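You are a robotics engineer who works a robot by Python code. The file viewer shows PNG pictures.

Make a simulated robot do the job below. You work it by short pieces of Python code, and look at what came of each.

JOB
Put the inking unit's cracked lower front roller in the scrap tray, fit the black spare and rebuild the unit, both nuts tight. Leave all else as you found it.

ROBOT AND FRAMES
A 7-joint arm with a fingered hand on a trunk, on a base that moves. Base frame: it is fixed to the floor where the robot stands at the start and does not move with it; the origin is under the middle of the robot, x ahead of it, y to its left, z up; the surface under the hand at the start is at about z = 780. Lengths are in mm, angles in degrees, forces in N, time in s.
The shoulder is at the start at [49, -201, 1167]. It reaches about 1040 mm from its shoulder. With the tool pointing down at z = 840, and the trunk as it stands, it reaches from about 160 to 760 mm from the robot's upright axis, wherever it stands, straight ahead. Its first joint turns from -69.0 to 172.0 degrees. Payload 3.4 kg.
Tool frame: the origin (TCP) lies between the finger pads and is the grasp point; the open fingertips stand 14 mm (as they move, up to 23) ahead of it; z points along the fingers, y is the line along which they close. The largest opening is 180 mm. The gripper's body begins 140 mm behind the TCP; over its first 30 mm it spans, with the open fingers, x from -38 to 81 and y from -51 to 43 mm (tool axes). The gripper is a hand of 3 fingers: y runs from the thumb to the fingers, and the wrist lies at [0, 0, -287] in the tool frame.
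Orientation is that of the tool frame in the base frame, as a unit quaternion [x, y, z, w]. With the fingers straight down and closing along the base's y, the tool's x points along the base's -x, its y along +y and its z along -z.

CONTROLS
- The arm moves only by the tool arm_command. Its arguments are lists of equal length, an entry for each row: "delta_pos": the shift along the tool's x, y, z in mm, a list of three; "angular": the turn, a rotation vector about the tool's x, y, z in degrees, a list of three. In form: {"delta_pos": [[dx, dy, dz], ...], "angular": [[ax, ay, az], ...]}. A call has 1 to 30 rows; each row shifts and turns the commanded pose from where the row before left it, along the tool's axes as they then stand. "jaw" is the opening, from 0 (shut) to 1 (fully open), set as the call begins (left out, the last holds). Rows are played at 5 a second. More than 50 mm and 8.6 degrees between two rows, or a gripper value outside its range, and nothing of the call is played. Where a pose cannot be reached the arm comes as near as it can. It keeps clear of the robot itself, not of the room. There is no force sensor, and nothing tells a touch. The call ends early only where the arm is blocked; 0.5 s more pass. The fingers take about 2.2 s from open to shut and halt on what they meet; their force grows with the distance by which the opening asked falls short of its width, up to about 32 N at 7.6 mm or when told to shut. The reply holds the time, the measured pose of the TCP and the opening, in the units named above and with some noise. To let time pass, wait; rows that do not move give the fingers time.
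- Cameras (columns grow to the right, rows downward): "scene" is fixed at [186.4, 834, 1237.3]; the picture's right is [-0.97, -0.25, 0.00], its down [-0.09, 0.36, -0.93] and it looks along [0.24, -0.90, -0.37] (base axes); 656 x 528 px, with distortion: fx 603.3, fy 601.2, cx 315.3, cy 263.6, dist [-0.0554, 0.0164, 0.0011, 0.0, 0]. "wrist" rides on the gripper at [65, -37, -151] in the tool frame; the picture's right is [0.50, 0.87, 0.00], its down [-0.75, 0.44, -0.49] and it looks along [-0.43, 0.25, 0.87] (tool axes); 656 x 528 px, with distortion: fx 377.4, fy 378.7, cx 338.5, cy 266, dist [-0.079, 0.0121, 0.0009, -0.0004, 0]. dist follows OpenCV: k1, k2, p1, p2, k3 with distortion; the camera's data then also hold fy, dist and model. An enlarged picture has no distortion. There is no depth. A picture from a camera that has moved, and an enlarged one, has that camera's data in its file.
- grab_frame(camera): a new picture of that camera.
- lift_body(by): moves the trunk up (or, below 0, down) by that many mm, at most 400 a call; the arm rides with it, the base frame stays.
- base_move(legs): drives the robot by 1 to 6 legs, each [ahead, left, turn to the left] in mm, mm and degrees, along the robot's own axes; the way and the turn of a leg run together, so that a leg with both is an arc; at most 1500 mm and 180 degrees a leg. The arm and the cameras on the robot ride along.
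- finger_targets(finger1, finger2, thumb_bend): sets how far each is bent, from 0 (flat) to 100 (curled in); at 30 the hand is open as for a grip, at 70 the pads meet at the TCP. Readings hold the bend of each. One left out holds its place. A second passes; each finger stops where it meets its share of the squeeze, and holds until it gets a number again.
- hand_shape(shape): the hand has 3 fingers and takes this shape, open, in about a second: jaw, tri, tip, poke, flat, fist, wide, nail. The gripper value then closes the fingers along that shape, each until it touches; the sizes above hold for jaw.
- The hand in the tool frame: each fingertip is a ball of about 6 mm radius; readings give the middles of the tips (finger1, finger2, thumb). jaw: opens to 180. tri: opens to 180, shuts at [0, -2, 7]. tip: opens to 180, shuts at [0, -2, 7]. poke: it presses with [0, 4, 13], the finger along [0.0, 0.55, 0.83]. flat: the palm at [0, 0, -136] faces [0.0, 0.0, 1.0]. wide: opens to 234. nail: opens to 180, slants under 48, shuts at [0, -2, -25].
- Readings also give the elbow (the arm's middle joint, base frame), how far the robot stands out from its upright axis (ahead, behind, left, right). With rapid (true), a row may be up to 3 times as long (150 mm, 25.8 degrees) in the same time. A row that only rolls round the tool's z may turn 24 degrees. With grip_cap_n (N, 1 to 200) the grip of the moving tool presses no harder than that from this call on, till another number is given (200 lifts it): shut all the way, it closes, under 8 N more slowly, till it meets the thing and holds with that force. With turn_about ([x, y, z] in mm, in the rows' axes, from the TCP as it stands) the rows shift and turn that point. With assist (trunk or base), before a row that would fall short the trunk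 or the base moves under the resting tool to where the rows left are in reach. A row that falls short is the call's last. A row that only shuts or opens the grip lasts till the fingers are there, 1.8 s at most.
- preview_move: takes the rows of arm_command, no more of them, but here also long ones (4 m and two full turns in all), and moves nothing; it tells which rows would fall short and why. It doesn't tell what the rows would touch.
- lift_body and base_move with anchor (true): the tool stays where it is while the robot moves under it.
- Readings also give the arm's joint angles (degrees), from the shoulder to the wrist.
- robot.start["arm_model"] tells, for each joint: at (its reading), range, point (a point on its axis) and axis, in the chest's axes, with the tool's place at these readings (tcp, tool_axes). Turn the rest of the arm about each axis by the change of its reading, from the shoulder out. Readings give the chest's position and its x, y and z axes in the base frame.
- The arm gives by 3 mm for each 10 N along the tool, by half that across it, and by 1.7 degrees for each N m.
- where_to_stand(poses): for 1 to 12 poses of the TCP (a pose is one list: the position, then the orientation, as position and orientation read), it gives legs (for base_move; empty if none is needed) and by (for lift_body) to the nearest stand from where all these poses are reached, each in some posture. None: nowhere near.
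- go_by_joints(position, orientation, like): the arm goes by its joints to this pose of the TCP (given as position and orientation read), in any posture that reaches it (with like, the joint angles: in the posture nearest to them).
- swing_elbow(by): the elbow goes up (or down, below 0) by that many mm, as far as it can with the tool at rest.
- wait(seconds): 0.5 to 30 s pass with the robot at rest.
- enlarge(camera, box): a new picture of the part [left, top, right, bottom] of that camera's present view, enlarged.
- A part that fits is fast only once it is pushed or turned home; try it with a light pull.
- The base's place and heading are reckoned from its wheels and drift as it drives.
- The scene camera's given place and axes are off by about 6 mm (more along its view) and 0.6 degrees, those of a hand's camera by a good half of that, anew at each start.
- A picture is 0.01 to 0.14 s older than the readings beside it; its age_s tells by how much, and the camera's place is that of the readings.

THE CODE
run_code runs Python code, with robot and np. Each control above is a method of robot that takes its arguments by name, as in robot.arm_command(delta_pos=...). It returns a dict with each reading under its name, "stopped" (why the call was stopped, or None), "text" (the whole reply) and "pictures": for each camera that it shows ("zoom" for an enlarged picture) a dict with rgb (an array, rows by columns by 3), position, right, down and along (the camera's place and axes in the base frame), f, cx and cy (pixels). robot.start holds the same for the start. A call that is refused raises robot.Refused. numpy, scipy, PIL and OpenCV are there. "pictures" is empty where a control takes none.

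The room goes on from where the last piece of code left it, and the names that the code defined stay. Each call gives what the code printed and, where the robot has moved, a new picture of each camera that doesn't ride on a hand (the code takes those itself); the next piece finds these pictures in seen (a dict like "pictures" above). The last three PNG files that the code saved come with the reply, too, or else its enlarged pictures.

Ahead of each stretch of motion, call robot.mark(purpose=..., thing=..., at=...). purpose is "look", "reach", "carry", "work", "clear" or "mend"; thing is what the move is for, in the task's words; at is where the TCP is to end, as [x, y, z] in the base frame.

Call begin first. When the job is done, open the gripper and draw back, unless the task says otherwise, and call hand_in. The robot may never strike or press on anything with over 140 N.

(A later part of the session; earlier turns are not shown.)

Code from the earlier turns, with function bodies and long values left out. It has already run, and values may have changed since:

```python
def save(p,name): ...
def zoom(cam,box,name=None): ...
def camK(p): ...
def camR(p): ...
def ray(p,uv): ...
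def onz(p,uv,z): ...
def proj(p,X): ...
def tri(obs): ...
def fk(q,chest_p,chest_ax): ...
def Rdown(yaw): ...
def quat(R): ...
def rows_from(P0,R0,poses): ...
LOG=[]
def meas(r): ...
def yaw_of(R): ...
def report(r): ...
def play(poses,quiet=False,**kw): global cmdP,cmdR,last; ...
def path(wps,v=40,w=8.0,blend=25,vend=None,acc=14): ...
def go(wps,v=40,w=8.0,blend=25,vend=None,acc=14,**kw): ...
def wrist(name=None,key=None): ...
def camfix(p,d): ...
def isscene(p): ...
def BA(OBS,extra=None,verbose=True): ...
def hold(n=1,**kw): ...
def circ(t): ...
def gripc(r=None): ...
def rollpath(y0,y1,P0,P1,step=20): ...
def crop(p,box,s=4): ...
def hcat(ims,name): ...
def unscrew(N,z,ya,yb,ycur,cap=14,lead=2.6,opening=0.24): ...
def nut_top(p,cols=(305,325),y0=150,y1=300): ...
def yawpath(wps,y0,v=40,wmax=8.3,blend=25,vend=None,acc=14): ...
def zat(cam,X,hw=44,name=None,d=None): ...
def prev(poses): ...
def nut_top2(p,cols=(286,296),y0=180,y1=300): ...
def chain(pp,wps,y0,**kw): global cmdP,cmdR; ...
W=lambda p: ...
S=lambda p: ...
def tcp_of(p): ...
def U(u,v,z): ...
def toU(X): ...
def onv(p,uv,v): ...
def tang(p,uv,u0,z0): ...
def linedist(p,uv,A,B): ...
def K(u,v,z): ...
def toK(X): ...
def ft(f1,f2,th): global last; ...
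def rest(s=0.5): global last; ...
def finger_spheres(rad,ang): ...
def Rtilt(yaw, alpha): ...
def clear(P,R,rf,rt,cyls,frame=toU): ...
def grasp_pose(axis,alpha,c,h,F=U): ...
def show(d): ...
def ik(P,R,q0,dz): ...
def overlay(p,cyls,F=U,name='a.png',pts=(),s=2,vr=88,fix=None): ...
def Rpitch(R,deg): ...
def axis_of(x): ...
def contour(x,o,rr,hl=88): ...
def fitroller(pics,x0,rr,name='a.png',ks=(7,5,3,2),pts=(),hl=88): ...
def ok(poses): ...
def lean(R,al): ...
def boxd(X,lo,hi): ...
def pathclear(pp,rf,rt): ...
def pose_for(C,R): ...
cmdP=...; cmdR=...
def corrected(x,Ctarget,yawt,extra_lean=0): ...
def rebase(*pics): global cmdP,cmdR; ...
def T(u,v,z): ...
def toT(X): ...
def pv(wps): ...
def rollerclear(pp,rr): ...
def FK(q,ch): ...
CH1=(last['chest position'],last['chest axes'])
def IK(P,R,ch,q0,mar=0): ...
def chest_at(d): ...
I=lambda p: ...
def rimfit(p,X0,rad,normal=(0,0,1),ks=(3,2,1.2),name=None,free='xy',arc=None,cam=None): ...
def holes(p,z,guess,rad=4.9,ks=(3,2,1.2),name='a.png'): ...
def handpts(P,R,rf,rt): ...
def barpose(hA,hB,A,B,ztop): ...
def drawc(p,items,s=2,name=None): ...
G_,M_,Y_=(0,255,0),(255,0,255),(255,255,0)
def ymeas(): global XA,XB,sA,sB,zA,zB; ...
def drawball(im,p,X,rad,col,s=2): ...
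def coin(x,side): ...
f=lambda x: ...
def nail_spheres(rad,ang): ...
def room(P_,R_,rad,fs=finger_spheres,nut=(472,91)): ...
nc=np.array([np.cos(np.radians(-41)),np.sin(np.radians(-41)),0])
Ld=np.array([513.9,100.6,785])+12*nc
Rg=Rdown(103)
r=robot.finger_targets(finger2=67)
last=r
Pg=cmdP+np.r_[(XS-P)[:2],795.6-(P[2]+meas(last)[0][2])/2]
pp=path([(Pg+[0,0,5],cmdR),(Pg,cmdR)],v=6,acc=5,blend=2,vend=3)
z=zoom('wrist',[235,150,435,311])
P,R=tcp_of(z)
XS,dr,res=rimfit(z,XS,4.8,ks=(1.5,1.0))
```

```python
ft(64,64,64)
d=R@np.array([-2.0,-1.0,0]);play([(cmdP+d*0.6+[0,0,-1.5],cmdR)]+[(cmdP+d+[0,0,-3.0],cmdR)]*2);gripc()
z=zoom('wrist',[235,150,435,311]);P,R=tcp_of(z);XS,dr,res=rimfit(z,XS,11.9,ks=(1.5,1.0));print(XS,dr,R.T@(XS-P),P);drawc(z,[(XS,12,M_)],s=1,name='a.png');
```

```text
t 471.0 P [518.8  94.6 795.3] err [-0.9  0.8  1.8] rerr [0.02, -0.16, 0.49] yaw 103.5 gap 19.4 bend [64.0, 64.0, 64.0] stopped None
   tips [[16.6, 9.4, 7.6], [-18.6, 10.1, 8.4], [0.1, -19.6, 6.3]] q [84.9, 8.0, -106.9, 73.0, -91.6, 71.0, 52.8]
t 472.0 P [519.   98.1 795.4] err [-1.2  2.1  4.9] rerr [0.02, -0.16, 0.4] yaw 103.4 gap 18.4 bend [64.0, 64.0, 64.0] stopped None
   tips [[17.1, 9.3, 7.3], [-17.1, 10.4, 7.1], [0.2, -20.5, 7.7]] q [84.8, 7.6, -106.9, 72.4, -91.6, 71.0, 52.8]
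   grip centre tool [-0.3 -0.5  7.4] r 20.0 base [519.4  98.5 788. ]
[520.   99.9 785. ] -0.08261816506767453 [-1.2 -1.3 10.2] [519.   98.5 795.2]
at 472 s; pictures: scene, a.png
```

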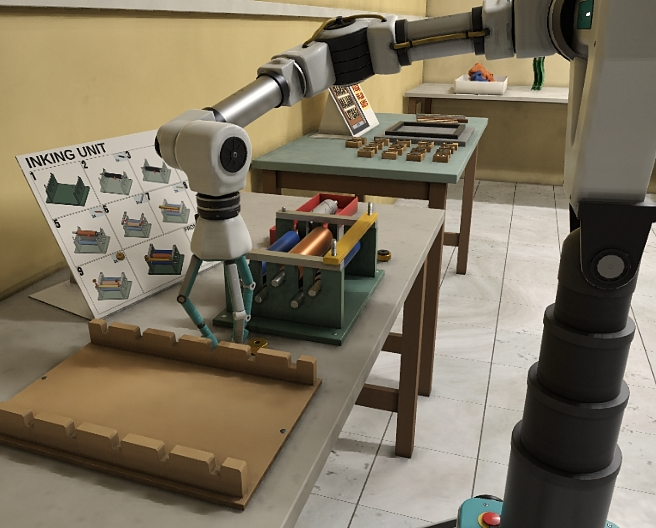

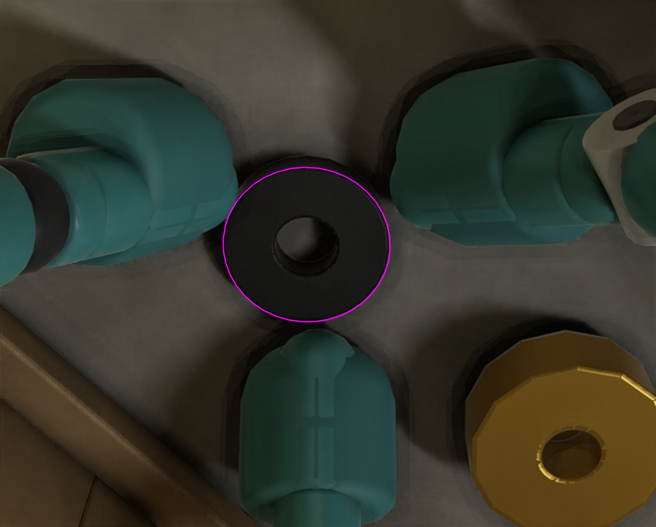

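```python
err=np.array([-1.2,2.1,0])
wp=[np.array([545,101,795.6]),np.array([572,98,795.6]),np.array([612,81,795.6])]
Rs=[Rdown(104),Rdown(110),Rdown(116)]
play([(np.r_[cmdP[:2],794.8],cmdR)],quiet=True)
ft(65.3,65.3,65.3)
pp=path([(np.r_[(a-err)[:2],794.8],R_) for a,R_ in zip(wp,Rs)],v=11,acc=3,blend=8,vend=3);print(len(pp))
print([min(room(P_+err,R_,17.5).items(),key=lambda kv:kv[1],default=None) for P_,R_ in pp]);assert ok(pp)
robot.mark(purpose='mend',thing='near spacer',at=wp[-1].tolist())
play(pp+[pp[-1]]);gripc()
z=zoom('wrist',[235,150,435,311]);P,R=tcp_of(z);XS,dr,res=rimfit(z,np.r_[P[:2],785],4.8,ks=(3,2,1.0));print(XS,dr,R.T@(XS-P),P);drawc(z,[(XS,12,M_)],s=1,name='a.png');w=wrist('w.png')
```

```text
t 473.7 P [517.1  98.2 796.4] err [-3.1  2.2  1.6] rerr [0.18, -0.14, 0.49] yaw 103.5 gap 15.8 bend [65.0, 65.0, 65.0] stopped None
   tips [[14.8, 9.0, 7.1], [-15.6, 8.7, 6.4], [0.0, -17.6, 5.8]] q [84.9, 7.7, -106.8, 72.9, -91.6, 71.0, 53.0]
12
[('rail', 10.9), ('shaft', 8.8), ('shaft', 8.4), ('rail', 8.0), ('rail', 9.5), ('rail', 11.4), ('rail', 14.5), None, None, None, None, None]
t 476.9 P [610.7  82.3 795.2] err [-2.5  3.4  0.4] rerr [0.02, 0.26, 0.15] yaw 116.1 gap 15.6 bend [65.0, 65.0, 65.0] stopped None
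   tips [[16.3, 8.4, 6.6], [-15.5, 8.5, 8.4], [0.0, -17.6, 5.8]] q [82.8, 3.4, -104.2, 51.1, -87.8, 73.1, 22.4]
   grip centre tool [0.4 0.3 6.9] r 17.9 base [610.6  81.8 788.3]
[609.4  82.7 785. ] -0.1306532025544364 [ 0.2  2.8 10.7] [611.9  84.2 795.6]
at 477 s; pictures: scene, a.png, w.png
```

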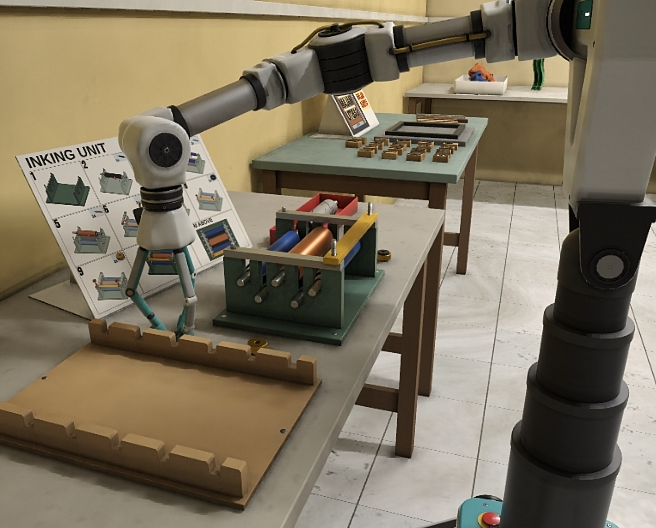

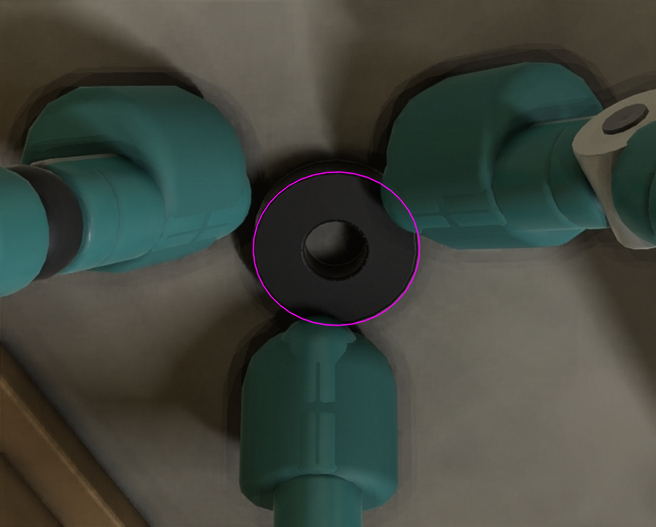

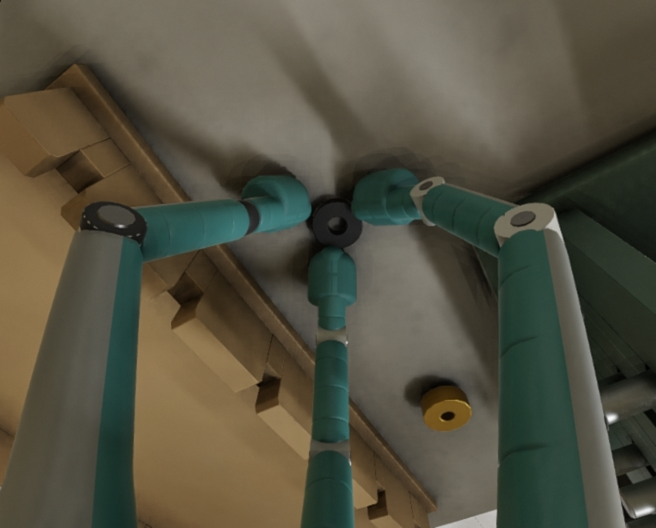

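```python
play([(cmdP+[0,0,6],cmdR),(cmdP+[0,0,12],cmdR)],quiet=True)
hold(2,jaw=0.2,grip_cap_n=5)
for i in range(4):
    tp=np.array(last['fingertips'])
    if tp[:,2].max()<-23: break
    rest(1.0)
print(last['shape']);gripc()
w=wrist('w.png');z=zoom('wrist',[235,130,435,291]);P,R=tcp_of(z);XS,dr,res=rimfit(z,XS,11.9,ks=(3,2,1.0));print(XS,dr,R.T@(XS-P),P);drawc(z,[(XS,12,M_)],s=1,name='a.png');
```

```text
t 478.7 P [612.5  81.8 807.6] err [-0.7  2.9  0.8] rerr [-0.13, 0.22, 0.15] yaw 116.1 gap 41.0 bend [65.0, 65.0, 48.0] stopped None
   tips [[23.6, 13.2, -23.9], [-24.3, 13.8, -24.4], [0.2, -27.0, -24.2]] q [83.8, 3.8, -103.9, 52.1, -87.6, 73.9, 22.9]
nail
   grip centre tool [ -0.5   0.3 -24.2] r 27.3 base [612.1  82.2 831.8]
[610.9  80.2 785. ] -0.10830983094208818 [ 0.5  2.2 22.7] [612.8  81.7 807.7]
at 479 s; pictures: scene, w.png, a.png
```

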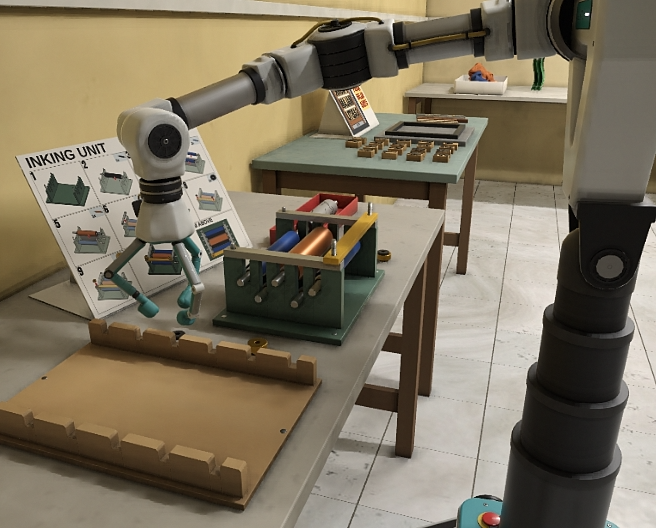

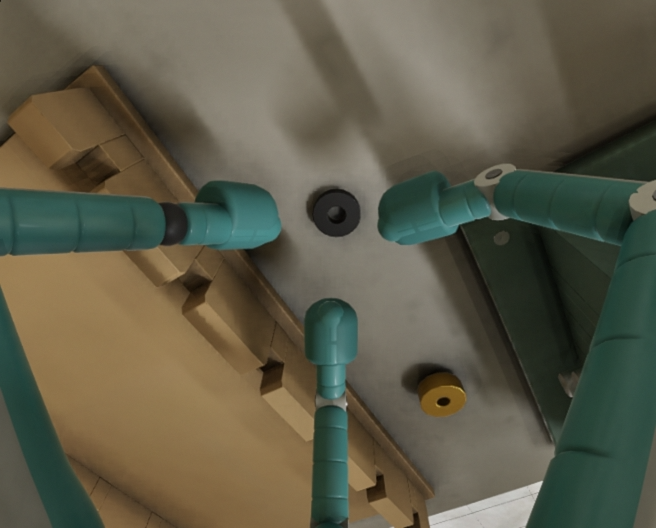

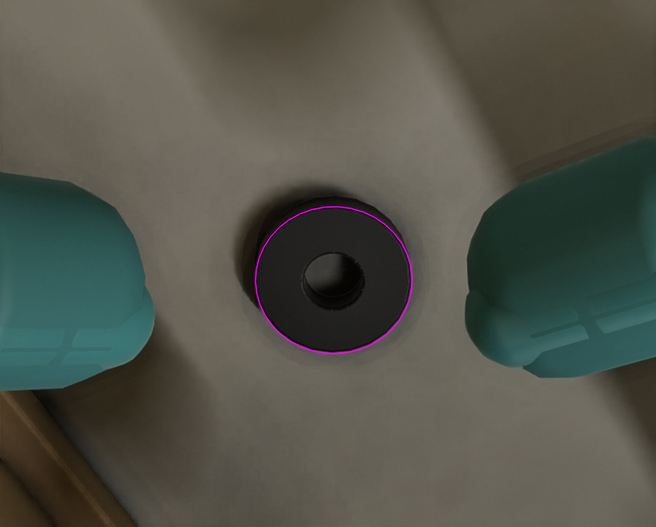

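```python
Pg=cmdP+np.r_[(XS-P)[:2],760.5-807.6];print(Pg,room(np.r_[XS[:2],763],cmdR,26,nail_spheres))
robot.mark(purpose='reach',thing='near spacer',at=Pg.tolist())
pp=path([(Pg+[0,0,25],cmdR),(Pg,cmdR)],v=14,acc=8,blend=6,vend=3);assert ok(pp)
play(pp+[pp[-1]]);gripc()
w=wrist('w.png');z=zoom('wrist',[235,170,435,331]);P,R=tcp_of(z);XS,dr,res=rimfit(z,XS,11.9,ks=(3,2,1.0));print(XS,dr,R.T@(XS-P),P);drawc(z,[(XS,12,M_)],s=1,name='a.png');
```

```text
[611.3  77.4 759.7] {'rail': 14.8}
t 480.2 P [610.2  79.3 762.2] err [-1.1  1.9  2.5] rerr [0.0, 0.0, -0.01] yaw 116.0 gap 36.4 bend [67.0, 67.0, 48.0] stopped None
   tips [[20.6, 12.1, -24.9], [-21.8, 11.2, -24.5], [0.1, -23.0, -26.0]] q [79.9, 2.6, -105.0, 48.7, -89.0, 70.6, 21.5]
   grip centre tool [ -0.4   0.8 -25.1] r 23.8 base [609.3  79.3 787.3]
[610.6  80.8 785. ] 0.047700468907572284 [ -1.1   0.1 -21.2] [611.1  79.7 763.8]
at 480 s; pictures: scene, w.png, a.png
```

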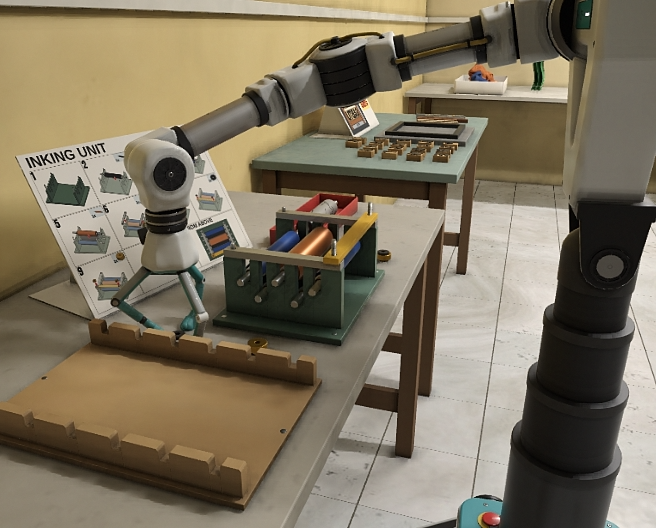

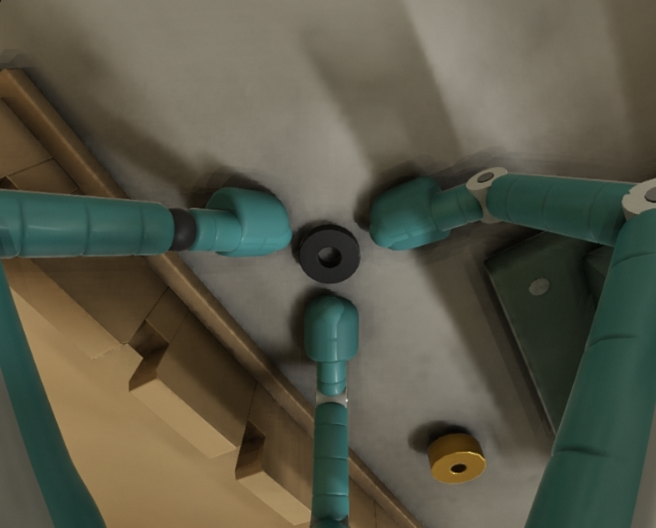

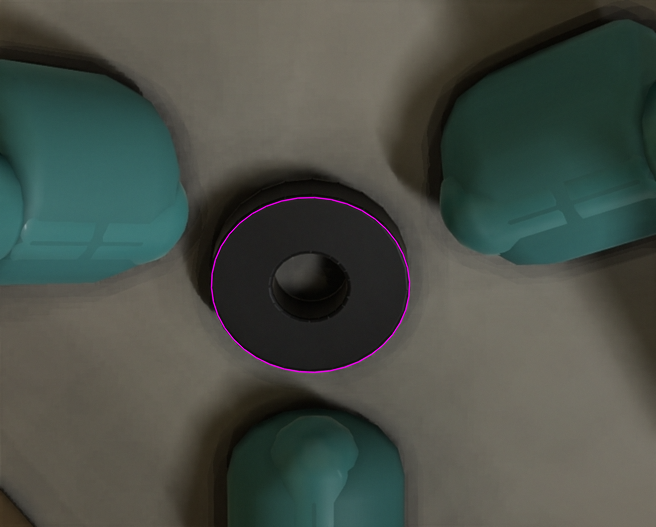

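```python
hold(2,jaw=0.0,grip_cap_n=5);gripc()
z=zoom('wrist',[235,170,435,331],'a.png');P,R=tcp_of(z);print(P)
```

```text
t 481.2 P [610.5  80.6 762.5] err [-0.8  3.2  2.8] rerr [0.0, 0.0, 0.09] yaw 116.1 gap 18.3 bend [71.0, 71.0, 48.0] stopped None
   tips [[14.0, 7.8, -24.3], [-13.9, 8.8, -24.3], [0.6, -14.5, -25.5]] q [79.9, 2.5, -104.9, 48.6, -89.0, 70.6, 21.4]
   grip centre tool [ -0.2   1.2 -24.7] r 15.7 base [609.4  80.3 787.2]
[609.1  82.1 762.5]
at 481 s; pictures: scene, a.png
```

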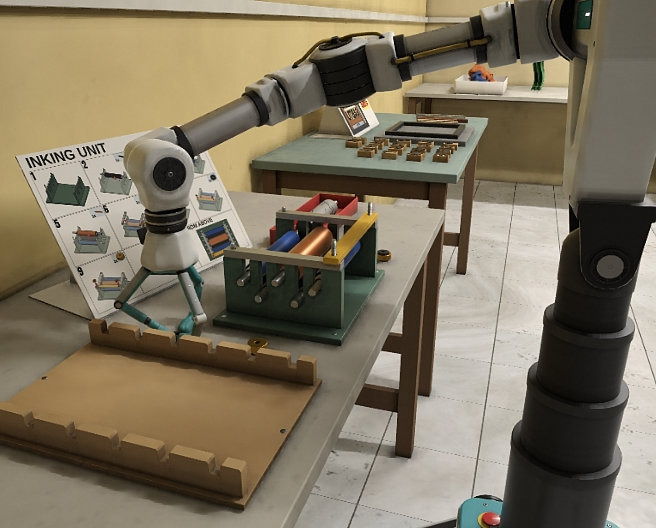

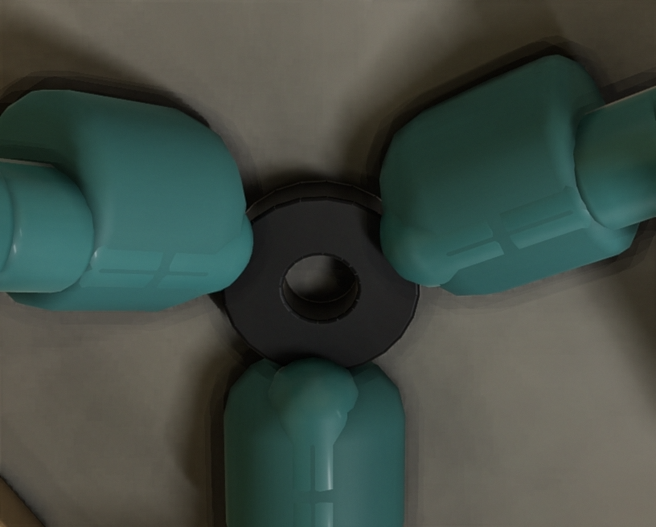

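```python
robot.mark(purpose='carry',thing='near spacer',at=[376.3,4.6,897.])
play([(cmdP+[0,0,8*k],cmdR) for k in (1,2,3,4)]);gripc()
z=zoom('wrist',[235,170,435,331],'a.png');P,R=tcp_of(z);zs=zat('scene',P+[0,0,20],hw=36,name='z.png')
```

```text
t 482.5 P [610.2  81.2 789.5] err [-1.1  3.8 -2.2] rerr [-0.04, 0.16, -0.01] yaw 116.0 gap 17.9 bend [72.0, 72.0, 48.0] stopped None
   tips [[12.6, 7.2, -26.6], [-13.1, 6.7, -25.0], [0.7, -13.6, -25.8]] q [82.4, 3.5, -104.2, 51.3, -88.4, 72.8, 22.7]
   grip centre tool [ -0.1   0.7 -25.8] r 14.3 base [609.6  81.  815.3]
at 482 s; pictures: scene, a.png, z.png
```

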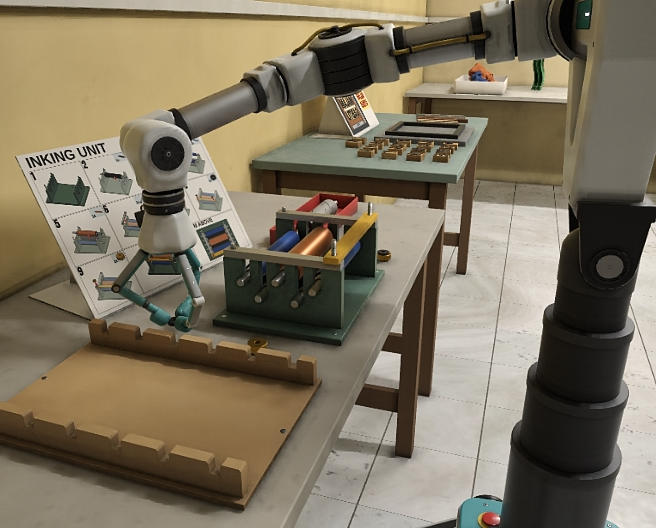

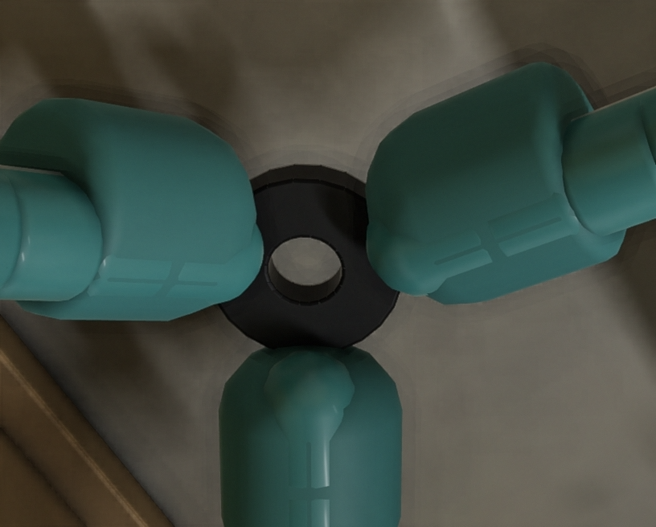

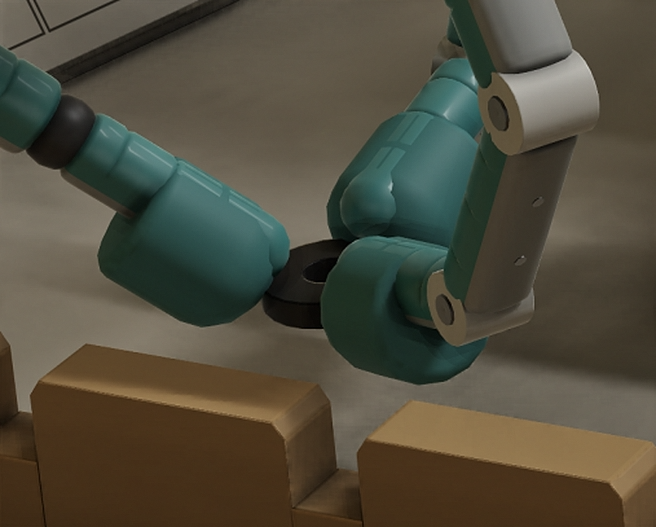

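```python
def spin(z,g=(0,0,-19.)):
    P,R=tcp_of(z);X,dr,res=rimfit(z,P+R@np.array(g),4.75,ks=(3,2,1.0));return X,R.T@(X-P),dr
X1,t1,dr=spin(z);print(t1,dr)
rest(1.0);gripc()
z=zoom('wrist',[235,170,435,331],'a.png');X2,t2,dr=spin(z);print(t2,dr);zs=zat('scene',P+[0,0,20],hw=36,name='z.png')
T_,e=tri([(W(z),proj(W(z),X2)[0]),(S(zs),(335,270))]);P,R=tcp_of(z);print(R.T@(T_-P),e)
```

```text
[ -0.6  -1.3 -19. ] -0.056018974267706245
t 483.5 P [610.3  81.4 789.6] err [-1.   4.  -2.1] rerr [-0.04, 0.16, -0.01] yaw 116.0 gap 0.2 bend [74.0, 74.0, 48.0] stopped None
   tips [[6.1, 3.5, -23.5], [-4.8, 3.0, -23.9], [1.0, -7.1, -24.3]] q [82.4, 3.5, -104.2, 51.3, -88.3, 72.8, 22.6]
   grip centre tool [  0.8  -0.5 -23.9] r 6.6 base [611.2  80.9 813.5]
[  1.8   1.2 -19. ] -0.43789654489394947
[  1.3   1.3 -17.9] [0.21292215746700016, 0.21292215746719537]
at 483 s; pictures: scene, a.png, z.png
```

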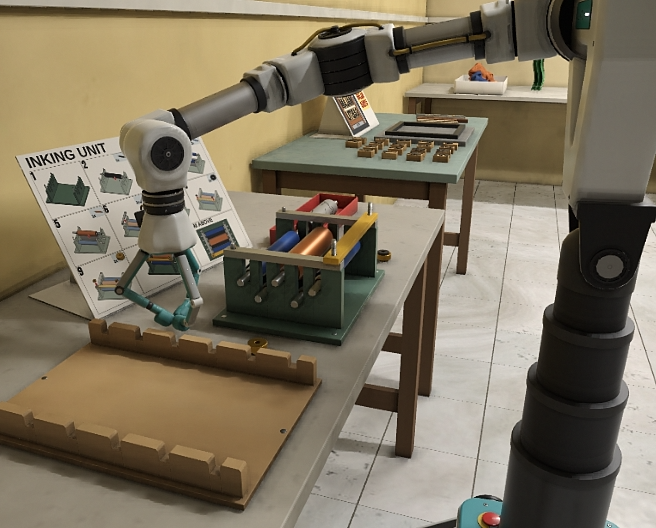

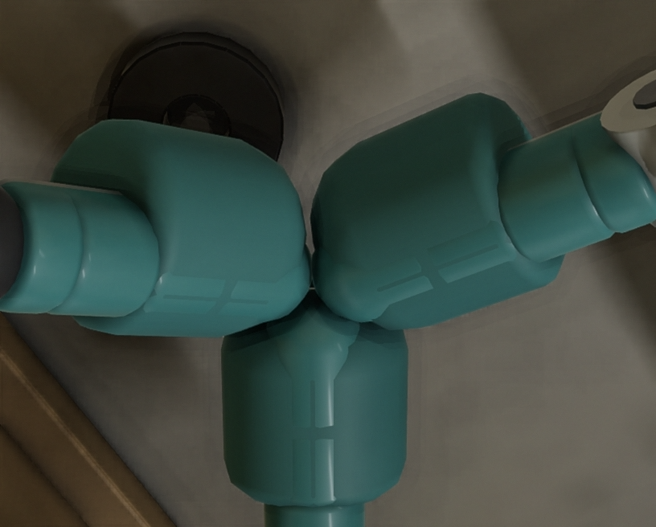

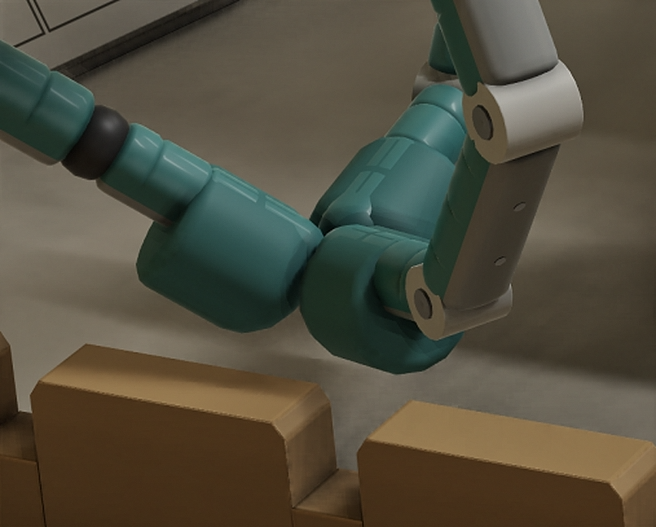

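```python
w=wrist('w.png');z=zoom('wrist',[235,150,385,271]);P,R=tcp_of(z)
XS,dr,res=rimfit(z,onz(W(w),(294,206),785),11.9,ks=(3,2,1.0));print(XS,dr,res)
zt=zoom('wrist',[0,40,200,201])
pts=[K(u,v,824.5) for u in (291,309,325) for v in (-115,-101)]
hcat([drawc(z,[(XS,12,M_)],s=1),drawc(zt,[(X,0,M_) for X in pts],s=1)],'a.png')
st=zat('scene',K(310,-108,824),hw=30);drawc(st,[(X,0,M_) for X in pts],s=2,name='b.png');
```

```text
[627.6  91.1 785. ] 0.02465314911279579 0.018552663407984313
at 483 s; pictures: w.png, a.png, b.png
```

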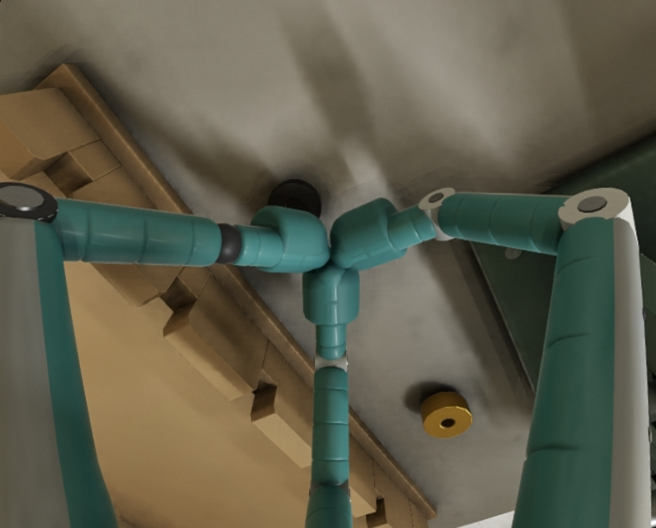

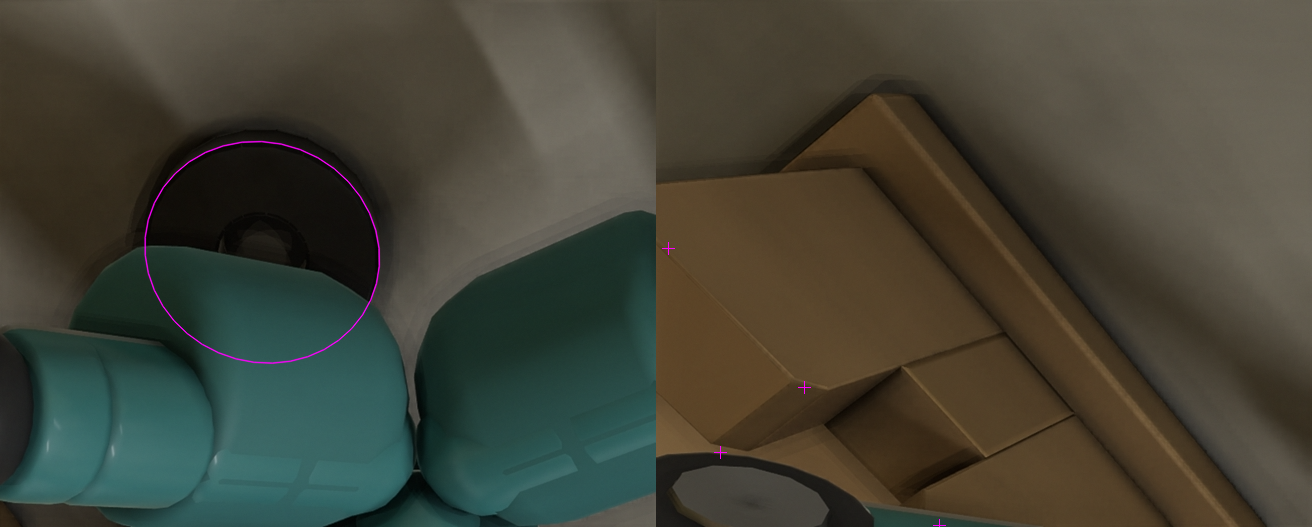

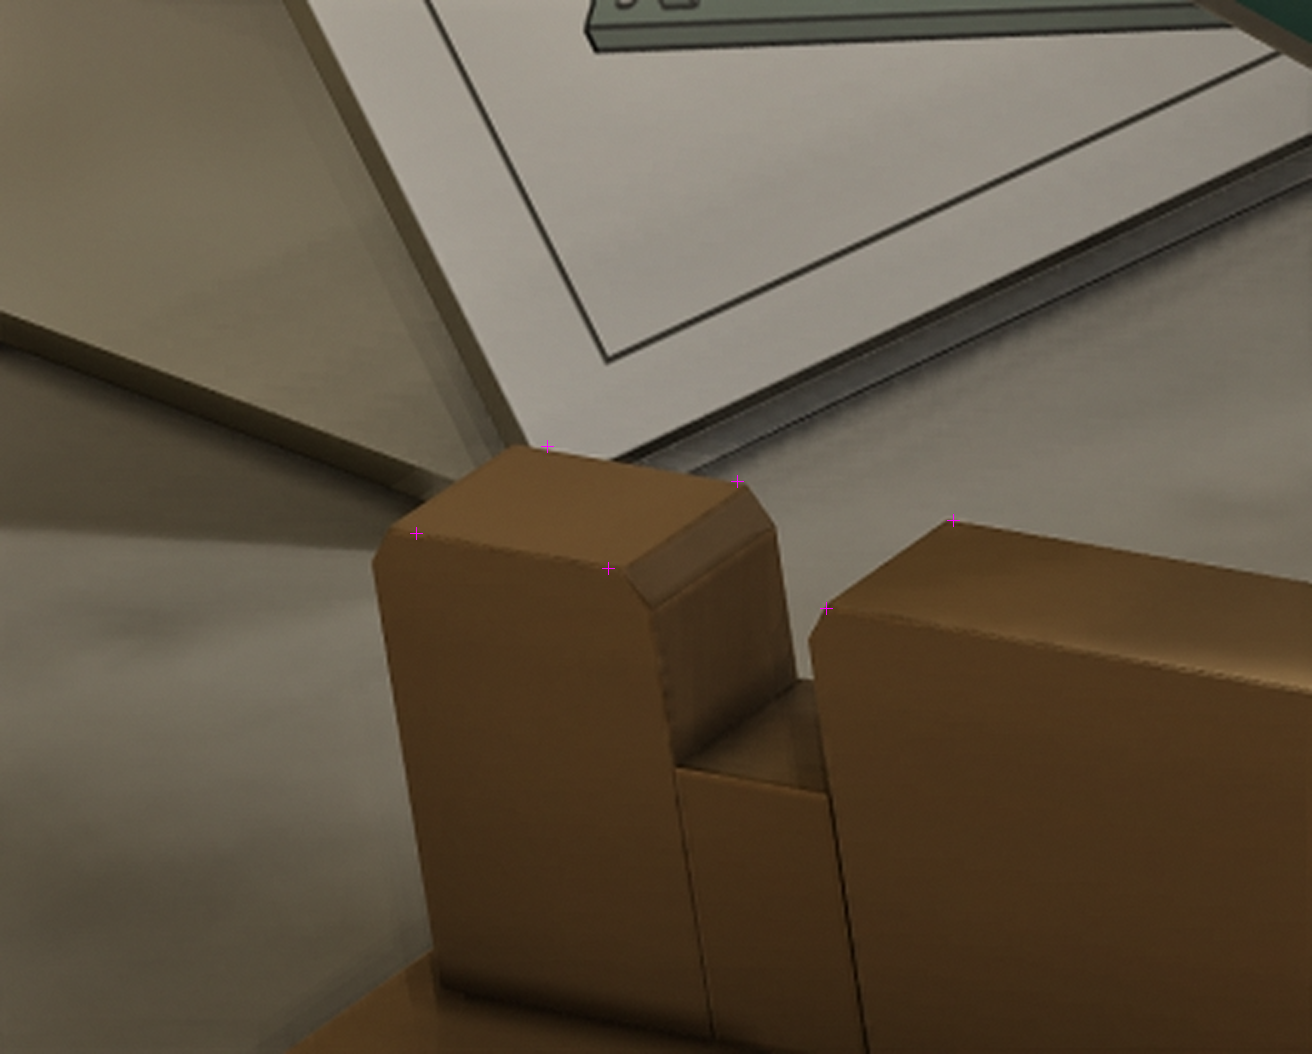

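```python
def nail_spheres(rad,ang):
    er=np.array([np.cos(np.radians(ang)),np.sin(np.radians(ang)),0]);ez=np.array([0,0,1.])
    ball=er*rad-25*ez;th_=(ang==-90)
    J=er*(rad+(26 if th_ else 38.5))+ez*(-50.4 if th_ else -36.5);Kn=er*(rad+(68 if th_ else 60))+ez*(-84 if th_ else -84);B=er*38-146*ez
    up=(J-ball)/np.linalg.norm(J-ball);out=np.cross(np.cross(er,ez),up);out=out if out@ez>0 else -out
    Sx=[(ball+3*out+l*up,r_) for l,r_ in ((0,6),(6,9),(12,9),(18,9))]
    for t in np.linspace(0,1,7): Sx+= [(ball+(J-ball)*t,6+1.5*t),(J+(Kn-J)*t,8.5),(Kn+(B-Kn)*t,10)]
    return np.array([p for p,_ in Sx]),np.array([q for _,q in Sx])
TO=K(317.8,-108,824.5);print(TO)
for yaw in (100,108,116,124): print(yaw,room(np.r_[XS[:2],762],Rdown(yaw),24,nail_spheres))
pv([(np.r_[XS[:2],762],Rdown(116)),(np.r_[XS[:2],820],Rdown(110)),(np.r_[TO[:2],818],Rdown(88)),(np.r_[TO[:2],803],Rdown(86))])
q,e=IK(np.r_[TO[:2],803],Rdown(86),CH1,np.array(last['joint angles']));print(np.round(q),e)
for e in LOG[-40:]:
    if abs(e[0][0]-640)<70 and abs(e[0][1]-80)<40: print(np.round(e[0],1),np.round(meas(e[2])[0]-e[0],1),round(yaw_of(e[1])))
```

```text
[708.2 144.1 824.5]
100 {'rail': -8.5}
108 {'rail': -2.0}
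116 {'rail': 5.9}
124 {'rail': 0.6}
would fall short: row 3, 4 (row 3: joint 4 at its end (1 is at the shoulder); short by 37.0 mm and 8.0 degrees; the last pose is in reach with the trunk moved by -100.0 mm; with assist the robot looks for a place from which the rows are in reach) | fingertips at the last pose, as now bent (base frame): [[703.0, 141.0, 827.0], [704.0, 152.0, 827.0], [713.0, 146.0, 827.0]]
[  75.  -20.  -22.    7. -164.   76.   27.] 21.12861496165468
[613.2  78.9 794.8] [-2.5  3.4  0.4] 116
[613.2  78.9 806.8] [-0.9  2.8  0.5] 116
[613.2  78.9 806.8] [-0.7  2.9  0.8] 116
[611.3  77.4 759.7] [-1.1  1.9  2.5] 116
[611.3  77.4 759.7] [-0.8  3.2  2.8] 116
[611.3  77.4 791.7] [-1.1  3.8 -2.2] 116
at 483 s; pictures: scene
```

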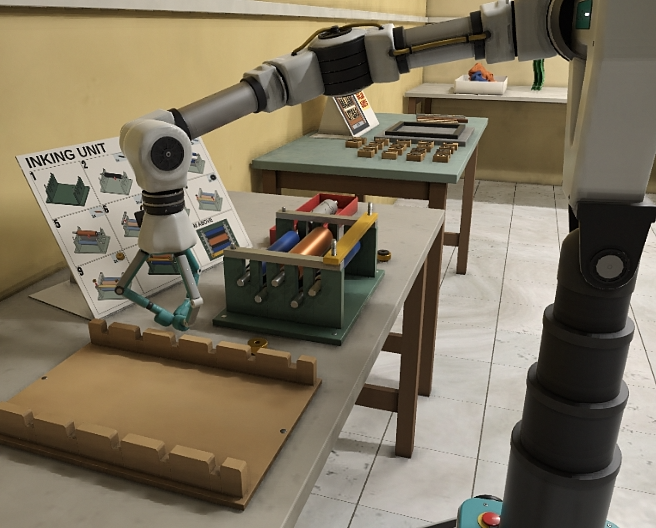

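```python
TO=K(211,-103.7,824.5);print(TO)
Pc=(P+meas(last)[0])/2;Pg=np.r_[cmdP[:2]+(XS-P)[:2]+[0.3,1.0],758.0]
robot.mark(purpose='mend',thing='near spacer',at=Pg.tolist())
pp=[(cmdP+(np.r_[Pg[:2],785]-cmdP)*t,cmdR) for t in (0.15,0.4,0.7,0.92)]+[(np.r_[Pg[:2],z_],cmdR) for z_ in (783,777,770,764,760,758,758)]
assert ok(pp+[(np.r_[Pg[:2],817],cmdR),(np.r_[TO[:2],817],cmdR),(np.r_[TO[:2],800],cmdR)])
play(pp[:4],jaw=0.19,grip_cap_n=5);assert last['finger_gap']>30 or rest(0.6)['finger_gap']>30
play(pp[4:]);gripc()
z=zoom('wrist',[235,170,435,331]);P,R=tcp_of(z);XS,dr,res=rimfit(z,XS,11.9,ks=(3,2,1.0));print(XS,dr,R.T@(XS-P),P);drawc(z,[(XS,12,M_)],s=1,name='a.png')
w=wrist();drawc(w,[(K(u,v,824.5),0,M_) for u in (189,231,249) for v in (-115,-101)]+[(TO,12,G_)],name='b.png');
```

```text
[601.9 155.9 824.5]
t 484.9 P [625.6  89.9 786.5] err [-1.6  3.8  1. ] rerr [-0.04, 0.16, -0.01] yaw 116.0 gap 34.1 bend [68.0, 67.0, 48.0] stopped None
   tips [[20.2, 11.2, -24.0], [-20.6, 12.2, -24.6], [-0.1, -22.8, -25.1]] q [81.3, 0.4, -103.7, 44.4, -87.7, 73.1, 18.9]
t 486.9 P [627.7  90.4 761.5] err [-0.9  3.5  3.5] rerr [-0.02, -0.26, 0.15] yaw 116.1 gap 34.8 bend [68.0, 68.0, 48.0] stopped None
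   tips [[19.7, 12.0, -25.2], [-20.4, 11.7, -25.6], [-0.1, -22.0, -25.8]] q [79.0, -1.0, -104.1, 40.9, -88.2, 71.2, 17.2]
   grip centre tool [ -0.3   0.9 -25.5] r 22.9 base [626.7  90.3 787. ]
[627.4  91.  785. ] -0.07571659701170848 [  0.2   0.9 -23.2] [628.1  91.6 761.8]
at 487 s; pictures: scene, a.png, b.png
```

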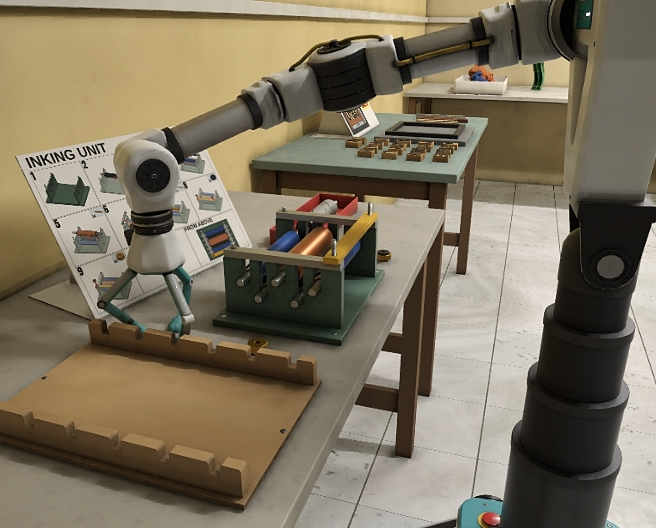

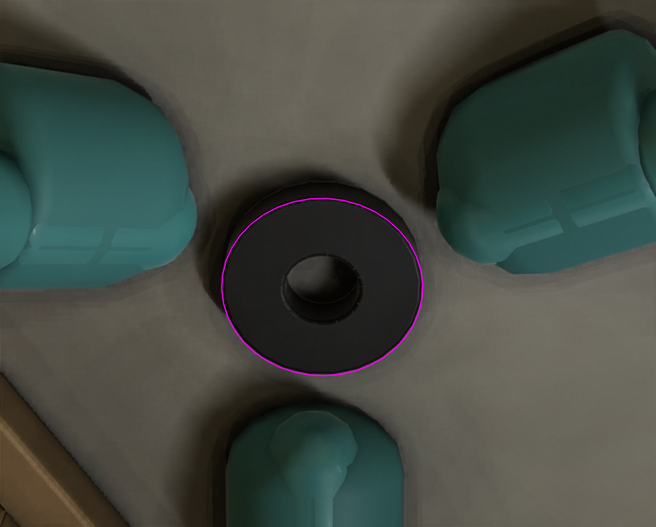

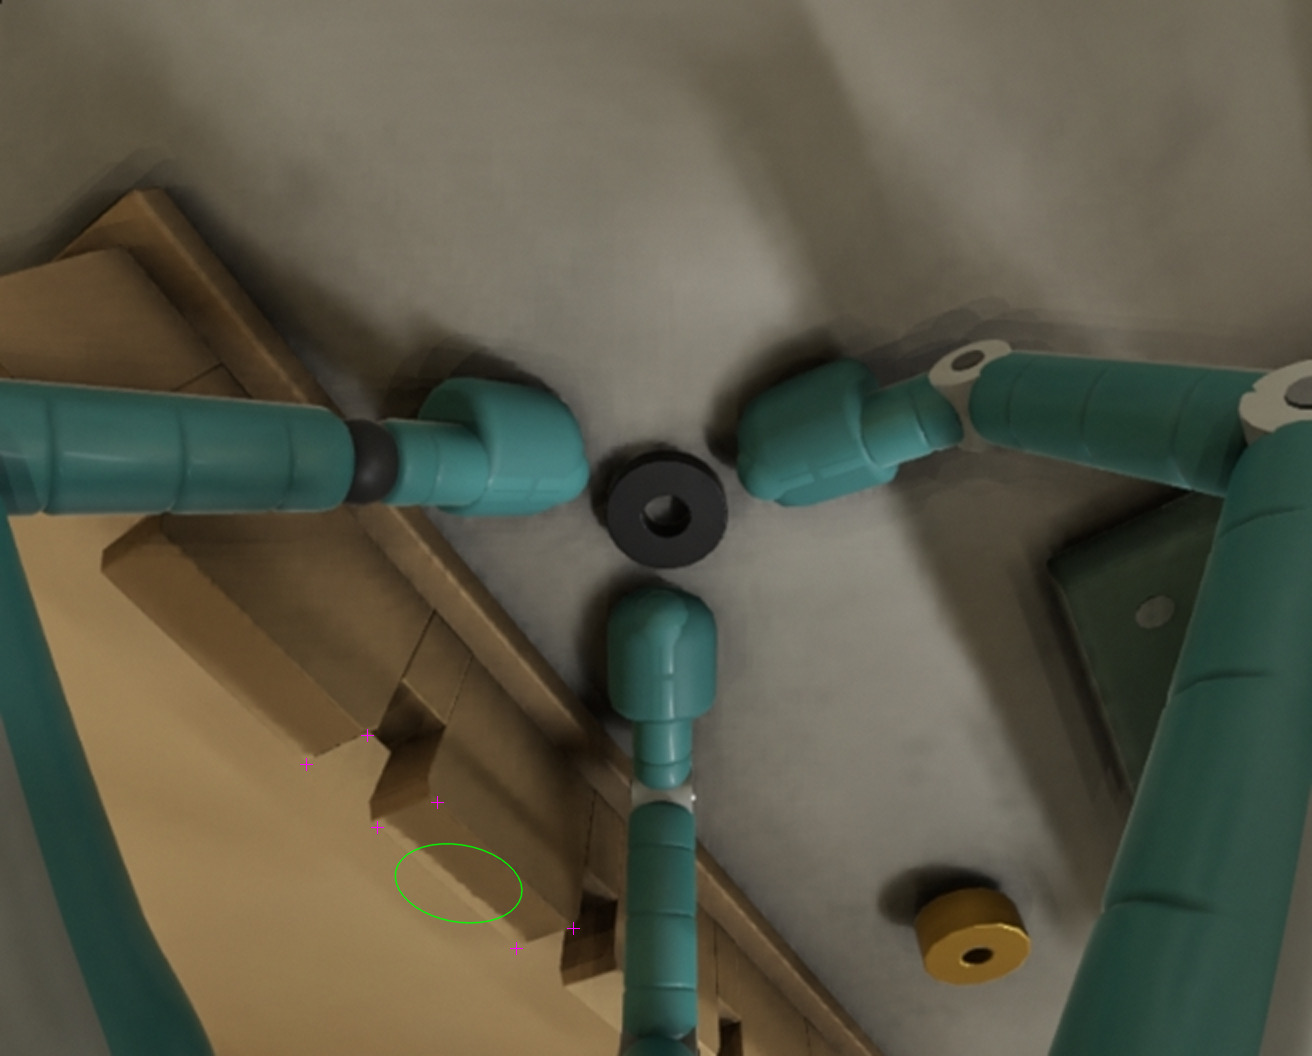

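```python
p=wrist('w.png')
z=zoom('wrist',[235,170,435,331],'wz.png')
print(spin(z,(0,0,-23.)))
s_=zat('scene',np.array([615,125,800.]),70,'sz.png')
report(last)
print(robot.start['text'][:1500])
```

```text
(array([627.3,  91. , 784.8]), array([  0.3,   1.1, -23. ]), np.float64(-0.0760934194105539))
t 486.9 P [627.7  90.4 761.5] err [-0.9  3.5  3.5] rerr [-0.02, -0.26, 0.15] yaw 116.1 gap 34.8 bend [68.0, 68.0, 48.0] stopped None
   tips [[19.7, 12.0, -25.2], [-20.4, 11.7, -25.6], [-0.1, -22.0, -25.8]] q [79.0, -1.0, -104.1, 40.9, -88.2, 71.2, 17.2]
t: 0.0
position: [575.1, -10.5, 1059.3]
orientation: [0.001, 1.0, 0.001, -0.001]
finger_gap: 180.0
shape: jaw
bend: [30.0, 30.0, 30.0]
fingertips: [[83.3, 47.9, 7.3], [-82.2, 47.9, 7.3], [0.8, -96.3, 6.9]]
joint angles: [98.5, 18.5, -65.6, 75.4, -94.0, 115.2, 146.6]
elbow: [421.1, -297.0, 1199.5]
trunk travel left (down, up): [-275.0, 267.0]
robot x, y, heading: [0.1, -0.5, 0.0]
stands out: [686.0, 258.0, 241.0, 383.0]
chest position: [33.8, -2.5, 1167.6]
chest axes: [[0.995, 0.0003, -0.0999], [0.0, 1.0, 0.0028], [0.0999, -0.0027, 0.995]]
at 487 s; pictures: w.png, wz.png, sz.png
```

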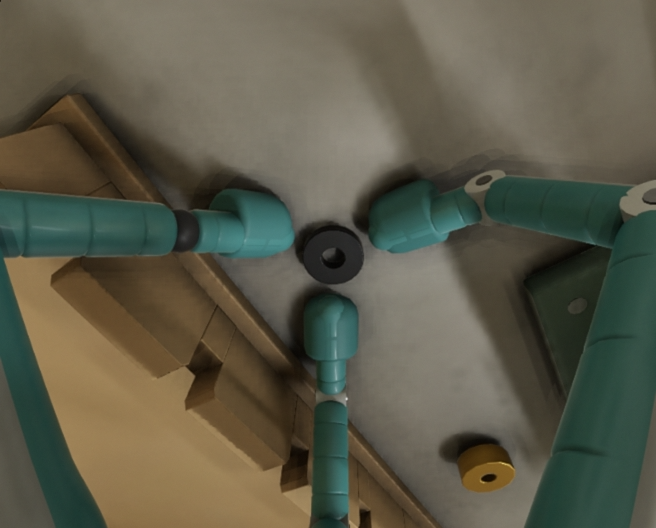

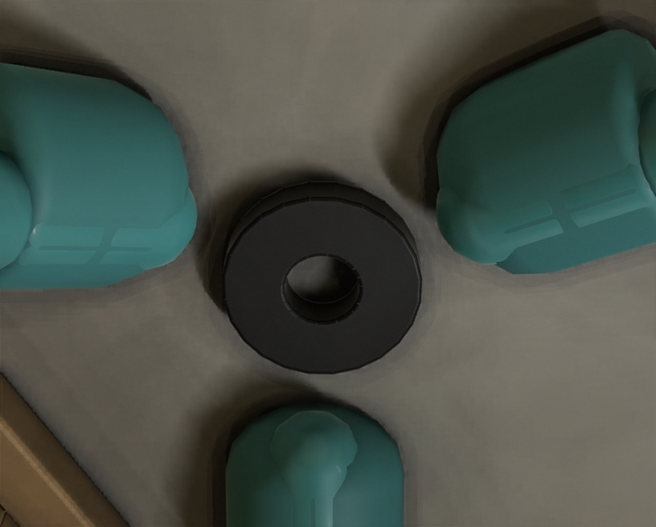

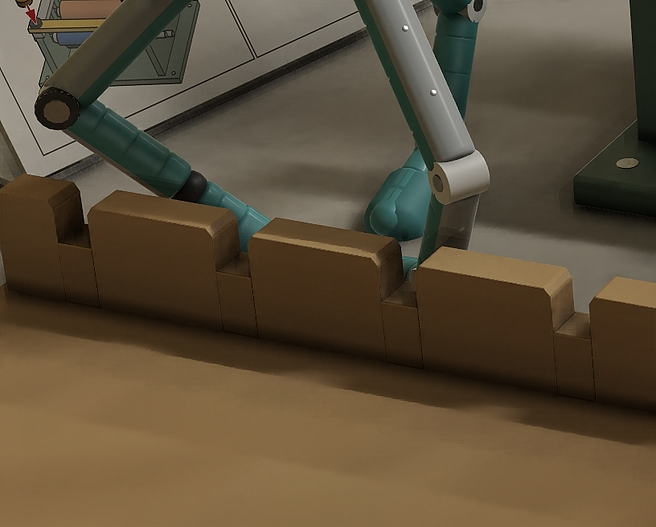

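```python
robot.mark(purpose='mend',thing='near spacer',at=[627.7,90.5,761.5])
r=hold(2,jaw=0,grip_cap_n=5)
z=zoom('wrist',[235,170,435,331],'wz.png')
print(spin(z,(0,0,-23.)))
P,R=tcp_of(z);print(rimfit(z,spin(z,(0,0,-23.))[0],12.0))
```

```text
t 487.9 P [627.9  90.2 761.5] err [-0.7  3.3  3.5] rerr [-0.06, -0.1, 0.15] yaw 116.1 gap 20.6 bend [71.0, 71.0, 48.0] stopped None
   tips [[14.7, 8.0, -25.6], [-14.2, 8.2, -25.3], [-0.4, -16.6, -25.9]] q [79.0, -1.0, -104.1, 40.8, -88.2, 71.3, 17.0]
(array([627.3,  91.5, 784.7]), array([ -0.4,   0.9, -23. ]), np.float64(-0.08958168545292593))
(array([627.3,  91.6, 784.7]), np.float64(-0.21629412334754217), np.float64(0.07557296819048998))
at 488 s; pictures: scene, wz.png
```

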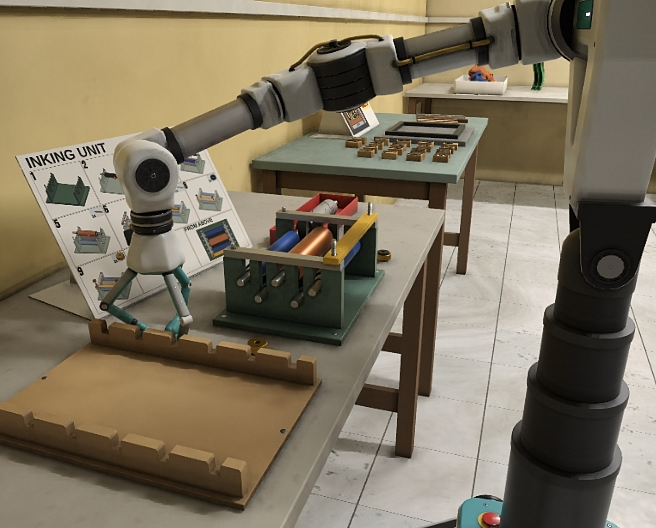

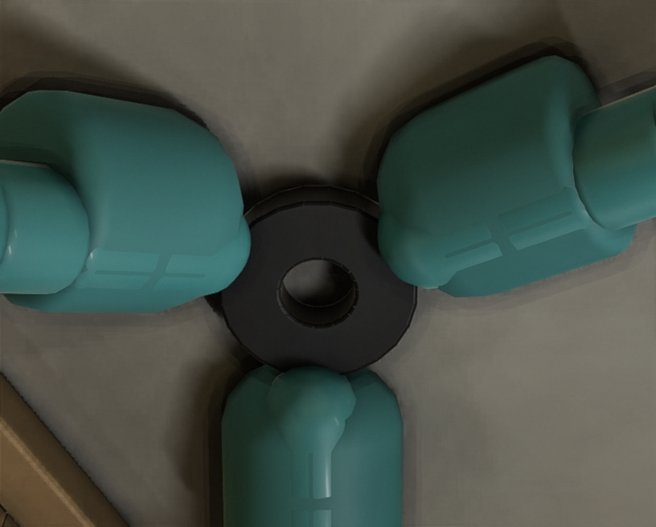

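```python
XS=np.array([627.3,91.5,785.])
P0=cmdP.copy();d=np.r_[(TO-XS)[:2],0]+np.array([0,1.0,0])
pp=[(P0+d*f+np.array([0,0,dz]),cmdR.copy()) for dz,f in [(14,0),(46,0),(58,.35),(58,.9),(52,1),(44,1)]]
assert ok(pp)
robot.mark(purpose='mend',thing='near spacer',at=[602.5,155.0,803.5])
r=play(pp,grip_cap_n=2)
p=wrist('w.png')
z=zoom('wrist',[235,170,435,331],'wz.png')
print(spin(z,(0,0,-22.)))
s_=zat('scene',TO,30,'sz.png')
```

```text
t 489.7 P [603.8 156.  806.6] err [0.6 3.7 4.6] rerr [-0.04, 0.16, -0.11] yaw 115.9 gap 0.2 bend [74.0, 74.0, 49.0] stopped None
   tips [[5.9, 3.6, -25.6], [-5.2, 3.0, -25.5], [0.0, -4.8, -25.5]] q [82.2, -6.7, -103.0, 41.7, -87.6, 75.1, 23.2]
(array([604. , 160.6, 829.5]), array([ -3.5,  -2.6, -22. ]), np.float64(0.06074401203050144))
at 490 s; pictures: scene, w.png, wz.png, sz.png
```

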